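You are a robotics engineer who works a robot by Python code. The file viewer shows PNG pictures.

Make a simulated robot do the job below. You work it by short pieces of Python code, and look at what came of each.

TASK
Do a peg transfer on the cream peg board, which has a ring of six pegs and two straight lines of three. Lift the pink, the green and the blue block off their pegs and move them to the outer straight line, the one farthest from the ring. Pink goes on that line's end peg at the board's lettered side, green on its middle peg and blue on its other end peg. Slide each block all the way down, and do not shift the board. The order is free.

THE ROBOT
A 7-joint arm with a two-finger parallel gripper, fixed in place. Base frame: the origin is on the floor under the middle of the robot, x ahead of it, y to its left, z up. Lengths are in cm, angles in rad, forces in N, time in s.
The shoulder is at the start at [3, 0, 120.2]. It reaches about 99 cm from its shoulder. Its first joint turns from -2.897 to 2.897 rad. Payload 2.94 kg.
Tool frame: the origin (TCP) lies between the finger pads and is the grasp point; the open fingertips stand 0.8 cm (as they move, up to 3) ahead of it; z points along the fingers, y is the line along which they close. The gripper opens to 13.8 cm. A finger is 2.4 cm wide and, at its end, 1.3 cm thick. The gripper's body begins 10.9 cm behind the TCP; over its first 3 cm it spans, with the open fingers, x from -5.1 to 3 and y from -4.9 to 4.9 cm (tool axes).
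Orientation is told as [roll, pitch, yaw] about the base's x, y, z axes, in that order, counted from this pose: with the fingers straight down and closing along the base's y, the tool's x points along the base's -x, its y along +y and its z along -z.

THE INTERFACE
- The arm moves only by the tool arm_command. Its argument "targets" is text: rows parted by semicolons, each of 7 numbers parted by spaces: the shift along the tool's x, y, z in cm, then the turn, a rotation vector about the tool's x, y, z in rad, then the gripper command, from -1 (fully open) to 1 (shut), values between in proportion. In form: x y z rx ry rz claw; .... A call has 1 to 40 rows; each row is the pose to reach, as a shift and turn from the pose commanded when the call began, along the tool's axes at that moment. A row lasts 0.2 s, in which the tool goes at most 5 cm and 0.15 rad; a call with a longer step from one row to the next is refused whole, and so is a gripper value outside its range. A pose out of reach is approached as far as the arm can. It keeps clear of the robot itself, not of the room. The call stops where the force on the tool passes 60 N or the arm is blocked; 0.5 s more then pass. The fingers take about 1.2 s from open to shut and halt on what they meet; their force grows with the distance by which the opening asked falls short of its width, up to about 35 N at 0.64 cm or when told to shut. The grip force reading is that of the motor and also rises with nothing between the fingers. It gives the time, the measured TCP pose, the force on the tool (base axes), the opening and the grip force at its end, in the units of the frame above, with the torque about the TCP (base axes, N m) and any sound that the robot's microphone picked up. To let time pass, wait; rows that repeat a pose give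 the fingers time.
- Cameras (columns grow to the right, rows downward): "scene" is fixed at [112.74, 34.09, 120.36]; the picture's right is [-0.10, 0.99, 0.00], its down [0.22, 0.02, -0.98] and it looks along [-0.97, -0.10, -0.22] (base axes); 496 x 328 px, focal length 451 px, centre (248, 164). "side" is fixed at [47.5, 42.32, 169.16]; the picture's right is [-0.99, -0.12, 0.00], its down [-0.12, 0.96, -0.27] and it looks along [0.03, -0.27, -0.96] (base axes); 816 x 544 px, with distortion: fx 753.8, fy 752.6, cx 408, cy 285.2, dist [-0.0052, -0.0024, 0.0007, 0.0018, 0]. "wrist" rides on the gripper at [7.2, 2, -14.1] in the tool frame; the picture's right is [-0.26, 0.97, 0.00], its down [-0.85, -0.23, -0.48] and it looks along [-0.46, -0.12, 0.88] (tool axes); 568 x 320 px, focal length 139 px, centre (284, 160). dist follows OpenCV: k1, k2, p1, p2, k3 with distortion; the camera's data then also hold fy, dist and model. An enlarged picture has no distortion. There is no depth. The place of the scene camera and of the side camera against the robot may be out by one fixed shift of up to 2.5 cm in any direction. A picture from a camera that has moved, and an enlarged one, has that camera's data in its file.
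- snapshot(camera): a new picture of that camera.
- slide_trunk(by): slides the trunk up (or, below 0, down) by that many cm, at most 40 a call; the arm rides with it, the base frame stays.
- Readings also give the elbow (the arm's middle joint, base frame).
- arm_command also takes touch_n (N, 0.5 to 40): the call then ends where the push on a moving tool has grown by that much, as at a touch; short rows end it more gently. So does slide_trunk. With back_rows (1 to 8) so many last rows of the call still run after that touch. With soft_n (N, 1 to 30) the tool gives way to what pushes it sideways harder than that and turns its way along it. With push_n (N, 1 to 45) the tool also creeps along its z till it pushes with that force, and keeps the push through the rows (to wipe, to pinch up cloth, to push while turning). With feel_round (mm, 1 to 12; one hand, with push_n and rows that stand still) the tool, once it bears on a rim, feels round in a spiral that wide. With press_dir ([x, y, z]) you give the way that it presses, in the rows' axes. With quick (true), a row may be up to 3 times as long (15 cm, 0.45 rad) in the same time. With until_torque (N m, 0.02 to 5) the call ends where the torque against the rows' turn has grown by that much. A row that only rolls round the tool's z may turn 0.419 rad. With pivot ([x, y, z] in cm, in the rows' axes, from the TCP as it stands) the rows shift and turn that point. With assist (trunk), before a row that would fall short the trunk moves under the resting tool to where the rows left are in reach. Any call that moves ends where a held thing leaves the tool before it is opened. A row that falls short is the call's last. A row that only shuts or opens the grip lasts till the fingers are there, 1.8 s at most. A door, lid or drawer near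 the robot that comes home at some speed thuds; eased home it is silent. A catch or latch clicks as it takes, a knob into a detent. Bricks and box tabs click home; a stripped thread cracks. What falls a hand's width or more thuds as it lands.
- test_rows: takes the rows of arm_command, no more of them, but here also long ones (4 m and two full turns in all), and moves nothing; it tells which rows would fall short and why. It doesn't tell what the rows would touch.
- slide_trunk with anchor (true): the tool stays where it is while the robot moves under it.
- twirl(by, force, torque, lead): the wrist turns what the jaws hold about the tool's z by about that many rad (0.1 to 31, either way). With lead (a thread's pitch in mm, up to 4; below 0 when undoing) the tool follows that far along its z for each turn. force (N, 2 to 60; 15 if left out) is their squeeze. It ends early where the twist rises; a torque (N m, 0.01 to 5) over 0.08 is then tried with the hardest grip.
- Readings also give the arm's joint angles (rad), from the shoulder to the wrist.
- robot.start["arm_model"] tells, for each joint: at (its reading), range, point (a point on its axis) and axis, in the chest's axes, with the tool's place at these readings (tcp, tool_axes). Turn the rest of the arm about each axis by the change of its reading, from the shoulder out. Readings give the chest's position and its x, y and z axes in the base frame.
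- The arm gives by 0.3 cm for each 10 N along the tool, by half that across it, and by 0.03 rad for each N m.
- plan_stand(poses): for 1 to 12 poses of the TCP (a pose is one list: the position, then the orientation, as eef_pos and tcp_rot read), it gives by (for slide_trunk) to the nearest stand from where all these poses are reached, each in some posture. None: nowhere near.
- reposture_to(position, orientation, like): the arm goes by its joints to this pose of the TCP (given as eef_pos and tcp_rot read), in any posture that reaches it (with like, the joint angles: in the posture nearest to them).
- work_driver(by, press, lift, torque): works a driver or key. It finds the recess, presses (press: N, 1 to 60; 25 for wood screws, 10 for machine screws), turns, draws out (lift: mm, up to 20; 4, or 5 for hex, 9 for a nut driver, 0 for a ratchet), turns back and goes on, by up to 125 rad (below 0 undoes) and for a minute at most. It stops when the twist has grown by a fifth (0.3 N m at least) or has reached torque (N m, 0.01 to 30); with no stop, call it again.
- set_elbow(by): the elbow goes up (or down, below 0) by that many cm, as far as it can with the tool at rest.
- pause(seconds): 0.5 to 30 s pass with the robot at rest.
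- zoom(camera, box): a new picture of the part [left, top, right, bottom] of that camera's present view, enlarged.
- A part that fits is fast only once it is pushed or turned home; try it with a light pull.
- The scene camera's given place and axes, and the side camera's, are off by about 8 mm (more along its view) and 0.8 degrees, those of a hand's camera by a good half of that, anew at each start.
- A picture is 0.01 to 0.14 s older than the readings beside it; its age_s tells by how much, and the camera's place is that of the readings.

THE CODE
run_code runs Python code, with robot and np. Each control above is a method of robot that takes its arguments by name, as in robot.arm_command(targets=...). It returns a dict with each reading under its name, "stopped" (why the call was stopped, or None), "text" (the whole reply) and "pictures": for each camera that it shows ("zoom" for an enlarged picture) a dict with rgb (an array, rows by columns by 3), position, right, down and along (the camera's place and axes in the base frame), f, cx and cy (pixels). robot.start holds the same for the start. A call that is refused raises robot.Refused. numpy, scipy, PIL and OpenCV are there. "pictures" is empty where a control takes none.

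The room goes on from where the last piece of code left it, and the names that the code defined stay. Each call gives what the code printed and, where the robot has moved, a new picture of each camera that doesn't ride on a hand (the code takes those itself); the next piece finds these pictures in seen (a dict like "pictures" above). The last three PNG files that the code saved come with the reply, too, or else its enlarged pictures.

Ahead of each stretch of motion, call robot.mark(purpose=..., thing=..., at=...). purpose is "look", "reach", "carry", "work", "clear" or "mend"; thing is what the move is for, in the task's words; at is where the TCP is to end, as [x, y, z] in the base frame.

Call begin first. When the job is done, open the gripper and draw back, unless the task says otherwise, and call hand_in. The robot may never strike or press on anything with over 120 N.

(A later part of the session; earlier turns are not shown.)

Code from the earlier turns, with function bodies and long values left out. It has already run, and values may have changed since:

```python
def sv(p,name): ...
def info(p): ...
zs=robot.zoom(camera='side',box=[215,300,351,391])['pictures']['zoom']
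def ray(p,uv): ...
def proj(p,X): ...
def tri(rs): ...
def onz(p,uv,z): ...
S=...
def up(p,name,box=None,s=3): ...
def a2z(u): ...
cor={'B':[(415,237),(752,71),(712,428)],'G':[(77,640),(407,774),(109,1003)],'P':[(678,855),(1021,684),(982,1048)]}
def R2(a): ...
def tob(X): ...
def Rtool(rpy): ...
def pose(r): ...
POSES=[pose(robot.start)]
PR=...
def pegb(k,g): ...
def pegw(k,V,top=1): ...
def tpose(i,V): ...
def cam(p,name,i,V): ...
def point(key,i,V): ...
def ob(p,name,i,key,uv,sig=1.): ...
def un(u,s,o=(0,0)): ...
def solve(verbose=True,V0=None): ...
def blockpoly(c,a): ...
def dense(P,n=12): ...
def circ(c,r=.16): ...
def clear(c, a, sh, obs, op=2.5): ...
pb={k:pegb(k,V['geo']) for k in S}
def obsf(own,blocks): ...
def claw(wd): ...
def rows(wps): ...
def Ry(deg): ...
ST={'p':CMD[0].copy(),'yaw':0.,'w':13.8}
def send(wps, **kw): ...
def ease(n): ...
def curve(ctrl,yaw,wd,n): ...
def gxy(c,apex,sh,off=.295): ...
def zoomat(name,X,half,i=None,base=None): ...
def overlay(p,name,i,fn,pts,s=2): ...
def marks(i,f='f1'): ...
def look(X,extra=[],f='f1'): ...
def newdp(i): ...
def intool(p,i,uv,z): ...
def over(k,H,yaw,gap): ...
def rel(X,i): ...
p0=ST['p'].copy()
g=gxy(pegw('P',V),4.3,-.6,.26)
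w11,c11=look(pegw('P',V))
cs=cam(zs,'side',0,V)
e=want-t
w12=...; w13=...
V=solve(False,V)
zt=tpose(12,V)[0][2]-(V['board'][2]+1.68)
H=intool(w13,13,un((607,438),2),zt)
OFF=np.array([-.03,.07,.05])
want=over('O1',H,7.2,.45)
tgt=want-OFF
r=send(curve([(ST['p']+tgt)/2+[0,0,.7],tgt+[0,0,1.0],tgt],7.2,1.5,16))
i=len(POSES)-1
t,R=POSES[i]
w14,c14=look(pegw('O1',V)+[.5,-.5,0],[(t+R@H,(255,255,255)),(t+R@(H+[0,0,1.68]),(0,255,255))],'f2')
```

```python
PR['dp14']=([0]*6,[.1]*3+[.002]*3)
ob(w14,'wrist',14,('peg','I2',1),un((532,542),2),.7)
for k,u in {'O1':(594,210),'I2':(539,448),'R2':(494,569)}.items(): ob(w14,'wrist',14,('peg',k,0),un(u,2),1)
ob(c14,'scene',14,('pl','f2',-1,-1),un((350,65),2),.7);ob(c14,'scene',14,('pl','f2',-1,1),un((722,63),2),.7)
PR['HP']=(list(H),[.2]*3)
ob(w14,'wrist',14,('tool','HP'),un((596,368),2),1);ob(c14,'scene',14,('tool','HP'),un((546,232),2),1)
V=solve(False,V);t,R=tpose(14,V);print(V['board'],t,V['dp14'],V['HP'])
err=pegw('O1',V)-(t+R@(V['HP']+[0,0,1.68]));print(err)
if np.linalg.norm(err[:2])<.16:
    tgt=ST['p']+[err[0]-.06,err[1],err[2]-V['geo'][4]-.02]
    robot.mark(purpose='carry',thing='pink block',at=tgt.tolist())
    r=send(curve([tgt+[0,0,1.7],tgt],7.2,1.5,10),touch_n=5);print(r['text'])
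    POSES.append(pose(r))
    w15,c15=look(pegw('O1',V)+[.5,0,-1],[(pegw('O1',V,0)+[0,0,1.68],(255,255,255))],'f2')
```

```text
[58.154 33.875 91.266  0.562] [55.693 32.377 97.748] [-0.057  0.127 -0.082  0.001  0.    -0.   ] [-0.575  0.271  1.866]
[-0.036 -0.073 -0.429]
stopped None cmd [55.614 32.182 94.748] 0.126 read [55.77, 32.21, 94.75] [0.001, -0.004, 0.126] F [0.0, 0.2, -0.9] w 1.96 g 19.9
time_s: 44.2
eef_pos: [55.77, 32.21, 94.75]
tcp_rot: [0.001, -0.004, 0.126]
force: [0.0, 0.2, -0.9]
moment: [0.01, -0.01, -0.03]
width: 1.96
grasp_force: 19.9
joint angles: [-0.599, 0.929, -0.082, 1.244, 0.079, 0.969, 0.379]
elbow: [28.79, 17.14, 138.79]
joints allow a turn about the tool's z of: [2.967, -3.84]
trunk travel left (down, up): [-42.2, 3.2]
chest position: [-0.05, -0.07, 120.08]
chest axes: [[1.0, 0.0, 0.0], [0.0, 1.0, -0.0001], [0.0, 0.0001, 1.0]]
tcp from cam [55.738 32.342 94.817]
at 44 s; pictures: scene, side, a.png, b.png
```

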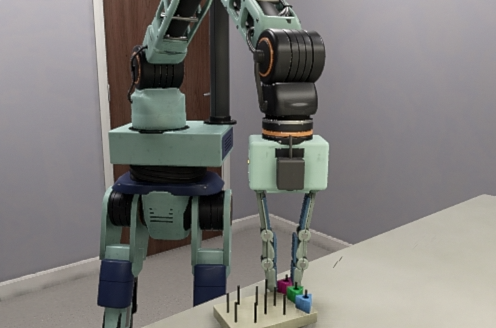

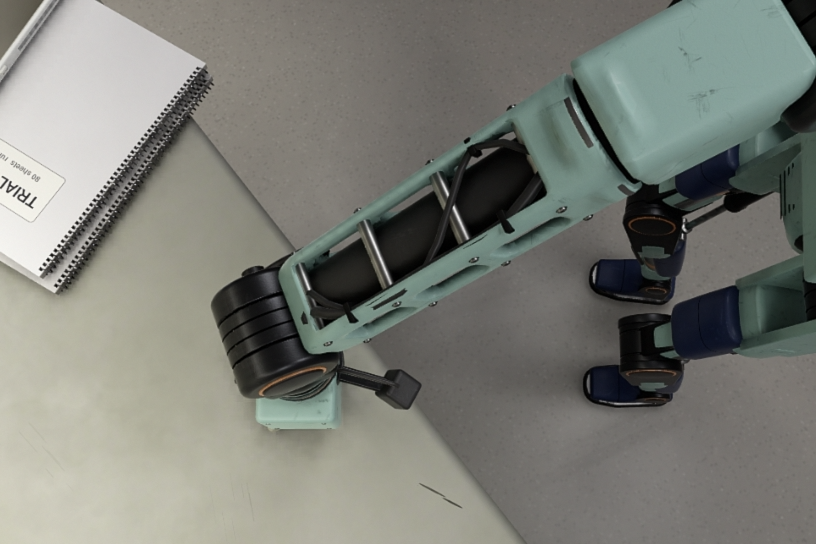

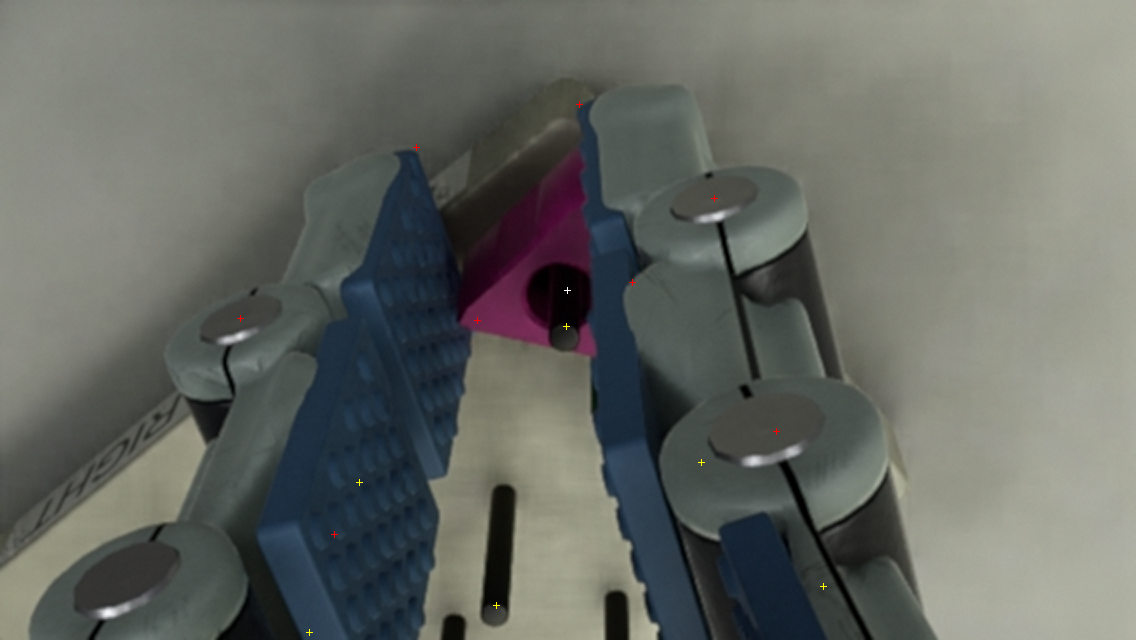

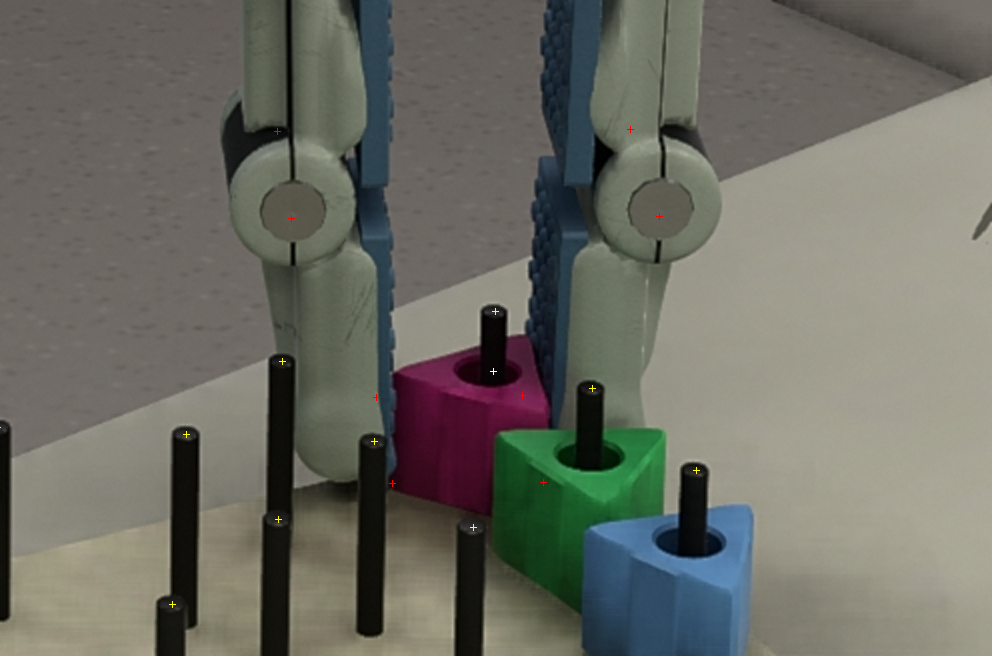

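```python
p0=ST['p'].copy()-[0,0,.07];end=p0+[-7,-6,15]
robot.mark(purpose='clear',thing='pink block',at=end.tolist())
wps=[(p0,7.2,2.5)]+[(p0+[0,0,z],7.2,2.5) for z in (.2,.8,1.8,3.0,4.5)]
for d,wd in [([-.3,-.25,6.6],4.5),([-1.4,-1.2,9],7),([-3.1,-2.7,11.3],9.5),([-5,-4.3,13.2],12),([-6.4,-5.5,14.5],13.8),([-7,-6,15],13.8)]: wps.append((p0+d,7.2,wd))
r=send(wps[:1]);r=send(wps[1:])
sF=robot.zoom(camera='side',box=[215,350,351,441])['pictures']['zoom']
overlay(sF,'side',0,'a.png',[(pegw(k,V),(255,255,0)) for k in S],1)
cF=robot.zoom(camera='scene',box=[245,268,329,324])['pictures']['zoom']
overlay(cF,'scene',0,'b.png',[(pegw(k,V),(255,255,0)) for k in S]+[(pegw(k,V,0)+[0,0,1.65],(255,255,255)) for k in ('O1','O2','O3')])
POSES.append(pose(r));wF=zoomat('wrist',[60,30.5,92],48);up(wF,'c.png',None,2)
```

```text
stopped None cmd [55.614 32.182 94.678] 0.126 read [55.76, 32.21, 94.76] [0.001, -0.004, 0.126] F [-0.4, 0.6, 0.0] w 2.47 g 0.1
stopped None cmd [ 48.614  26.182 109.678] 0.126 read [48.69, 26.09, 109.65] [0.005, 0.0, 0.127] F [0.2, 0.5, 0.1] w 13.77 g 0.1
at 47 s; pictures: scene, side, a.png, b.png, c.png
```

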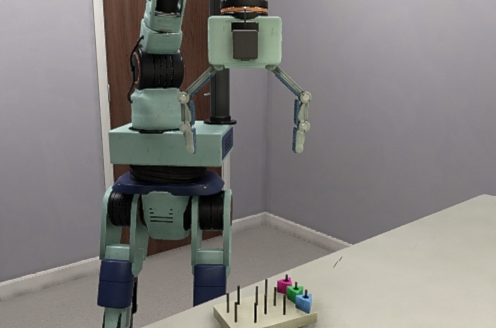

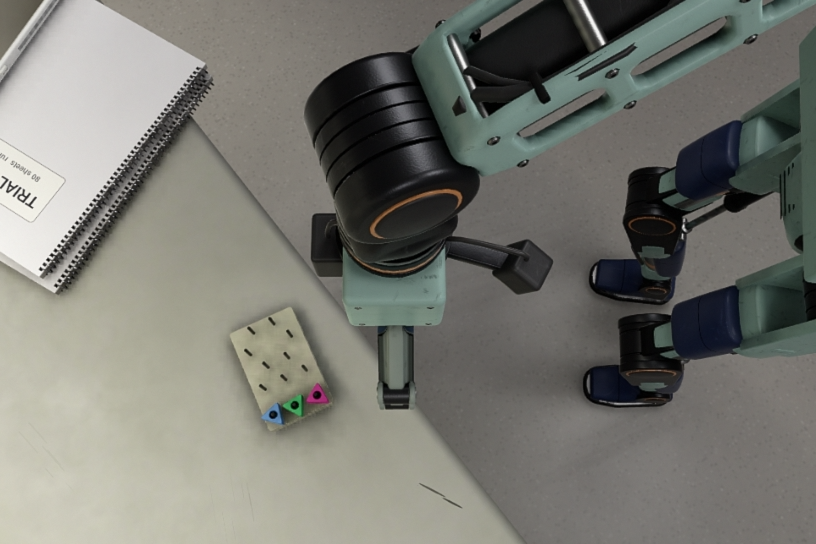

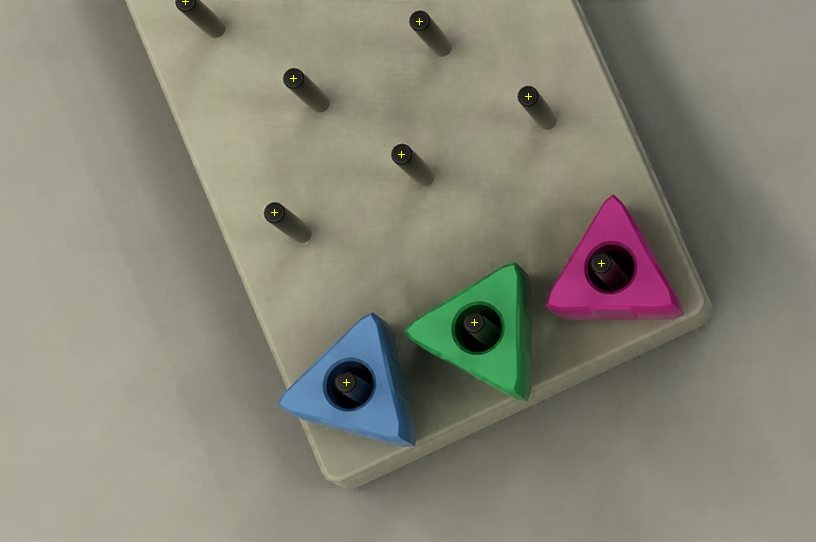

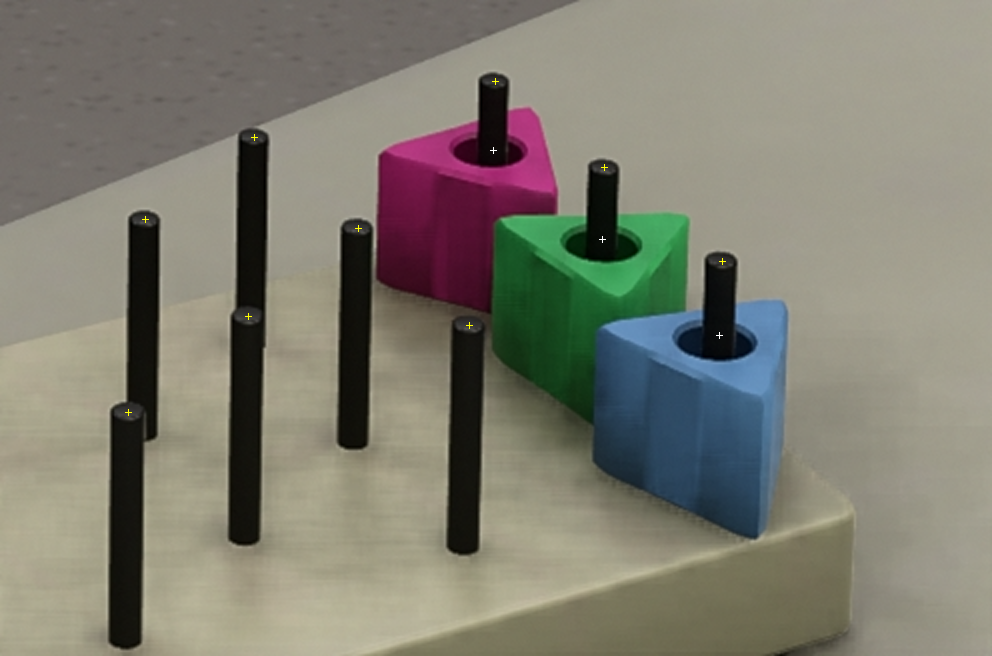

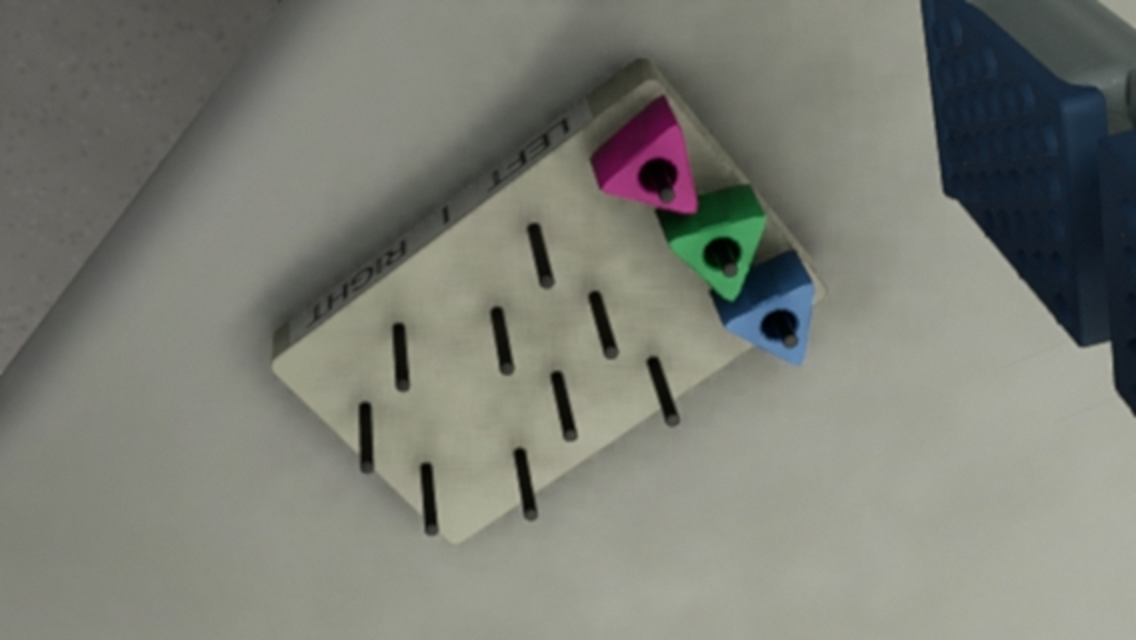

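Request:
hand_in()

```text
Handed in.
```

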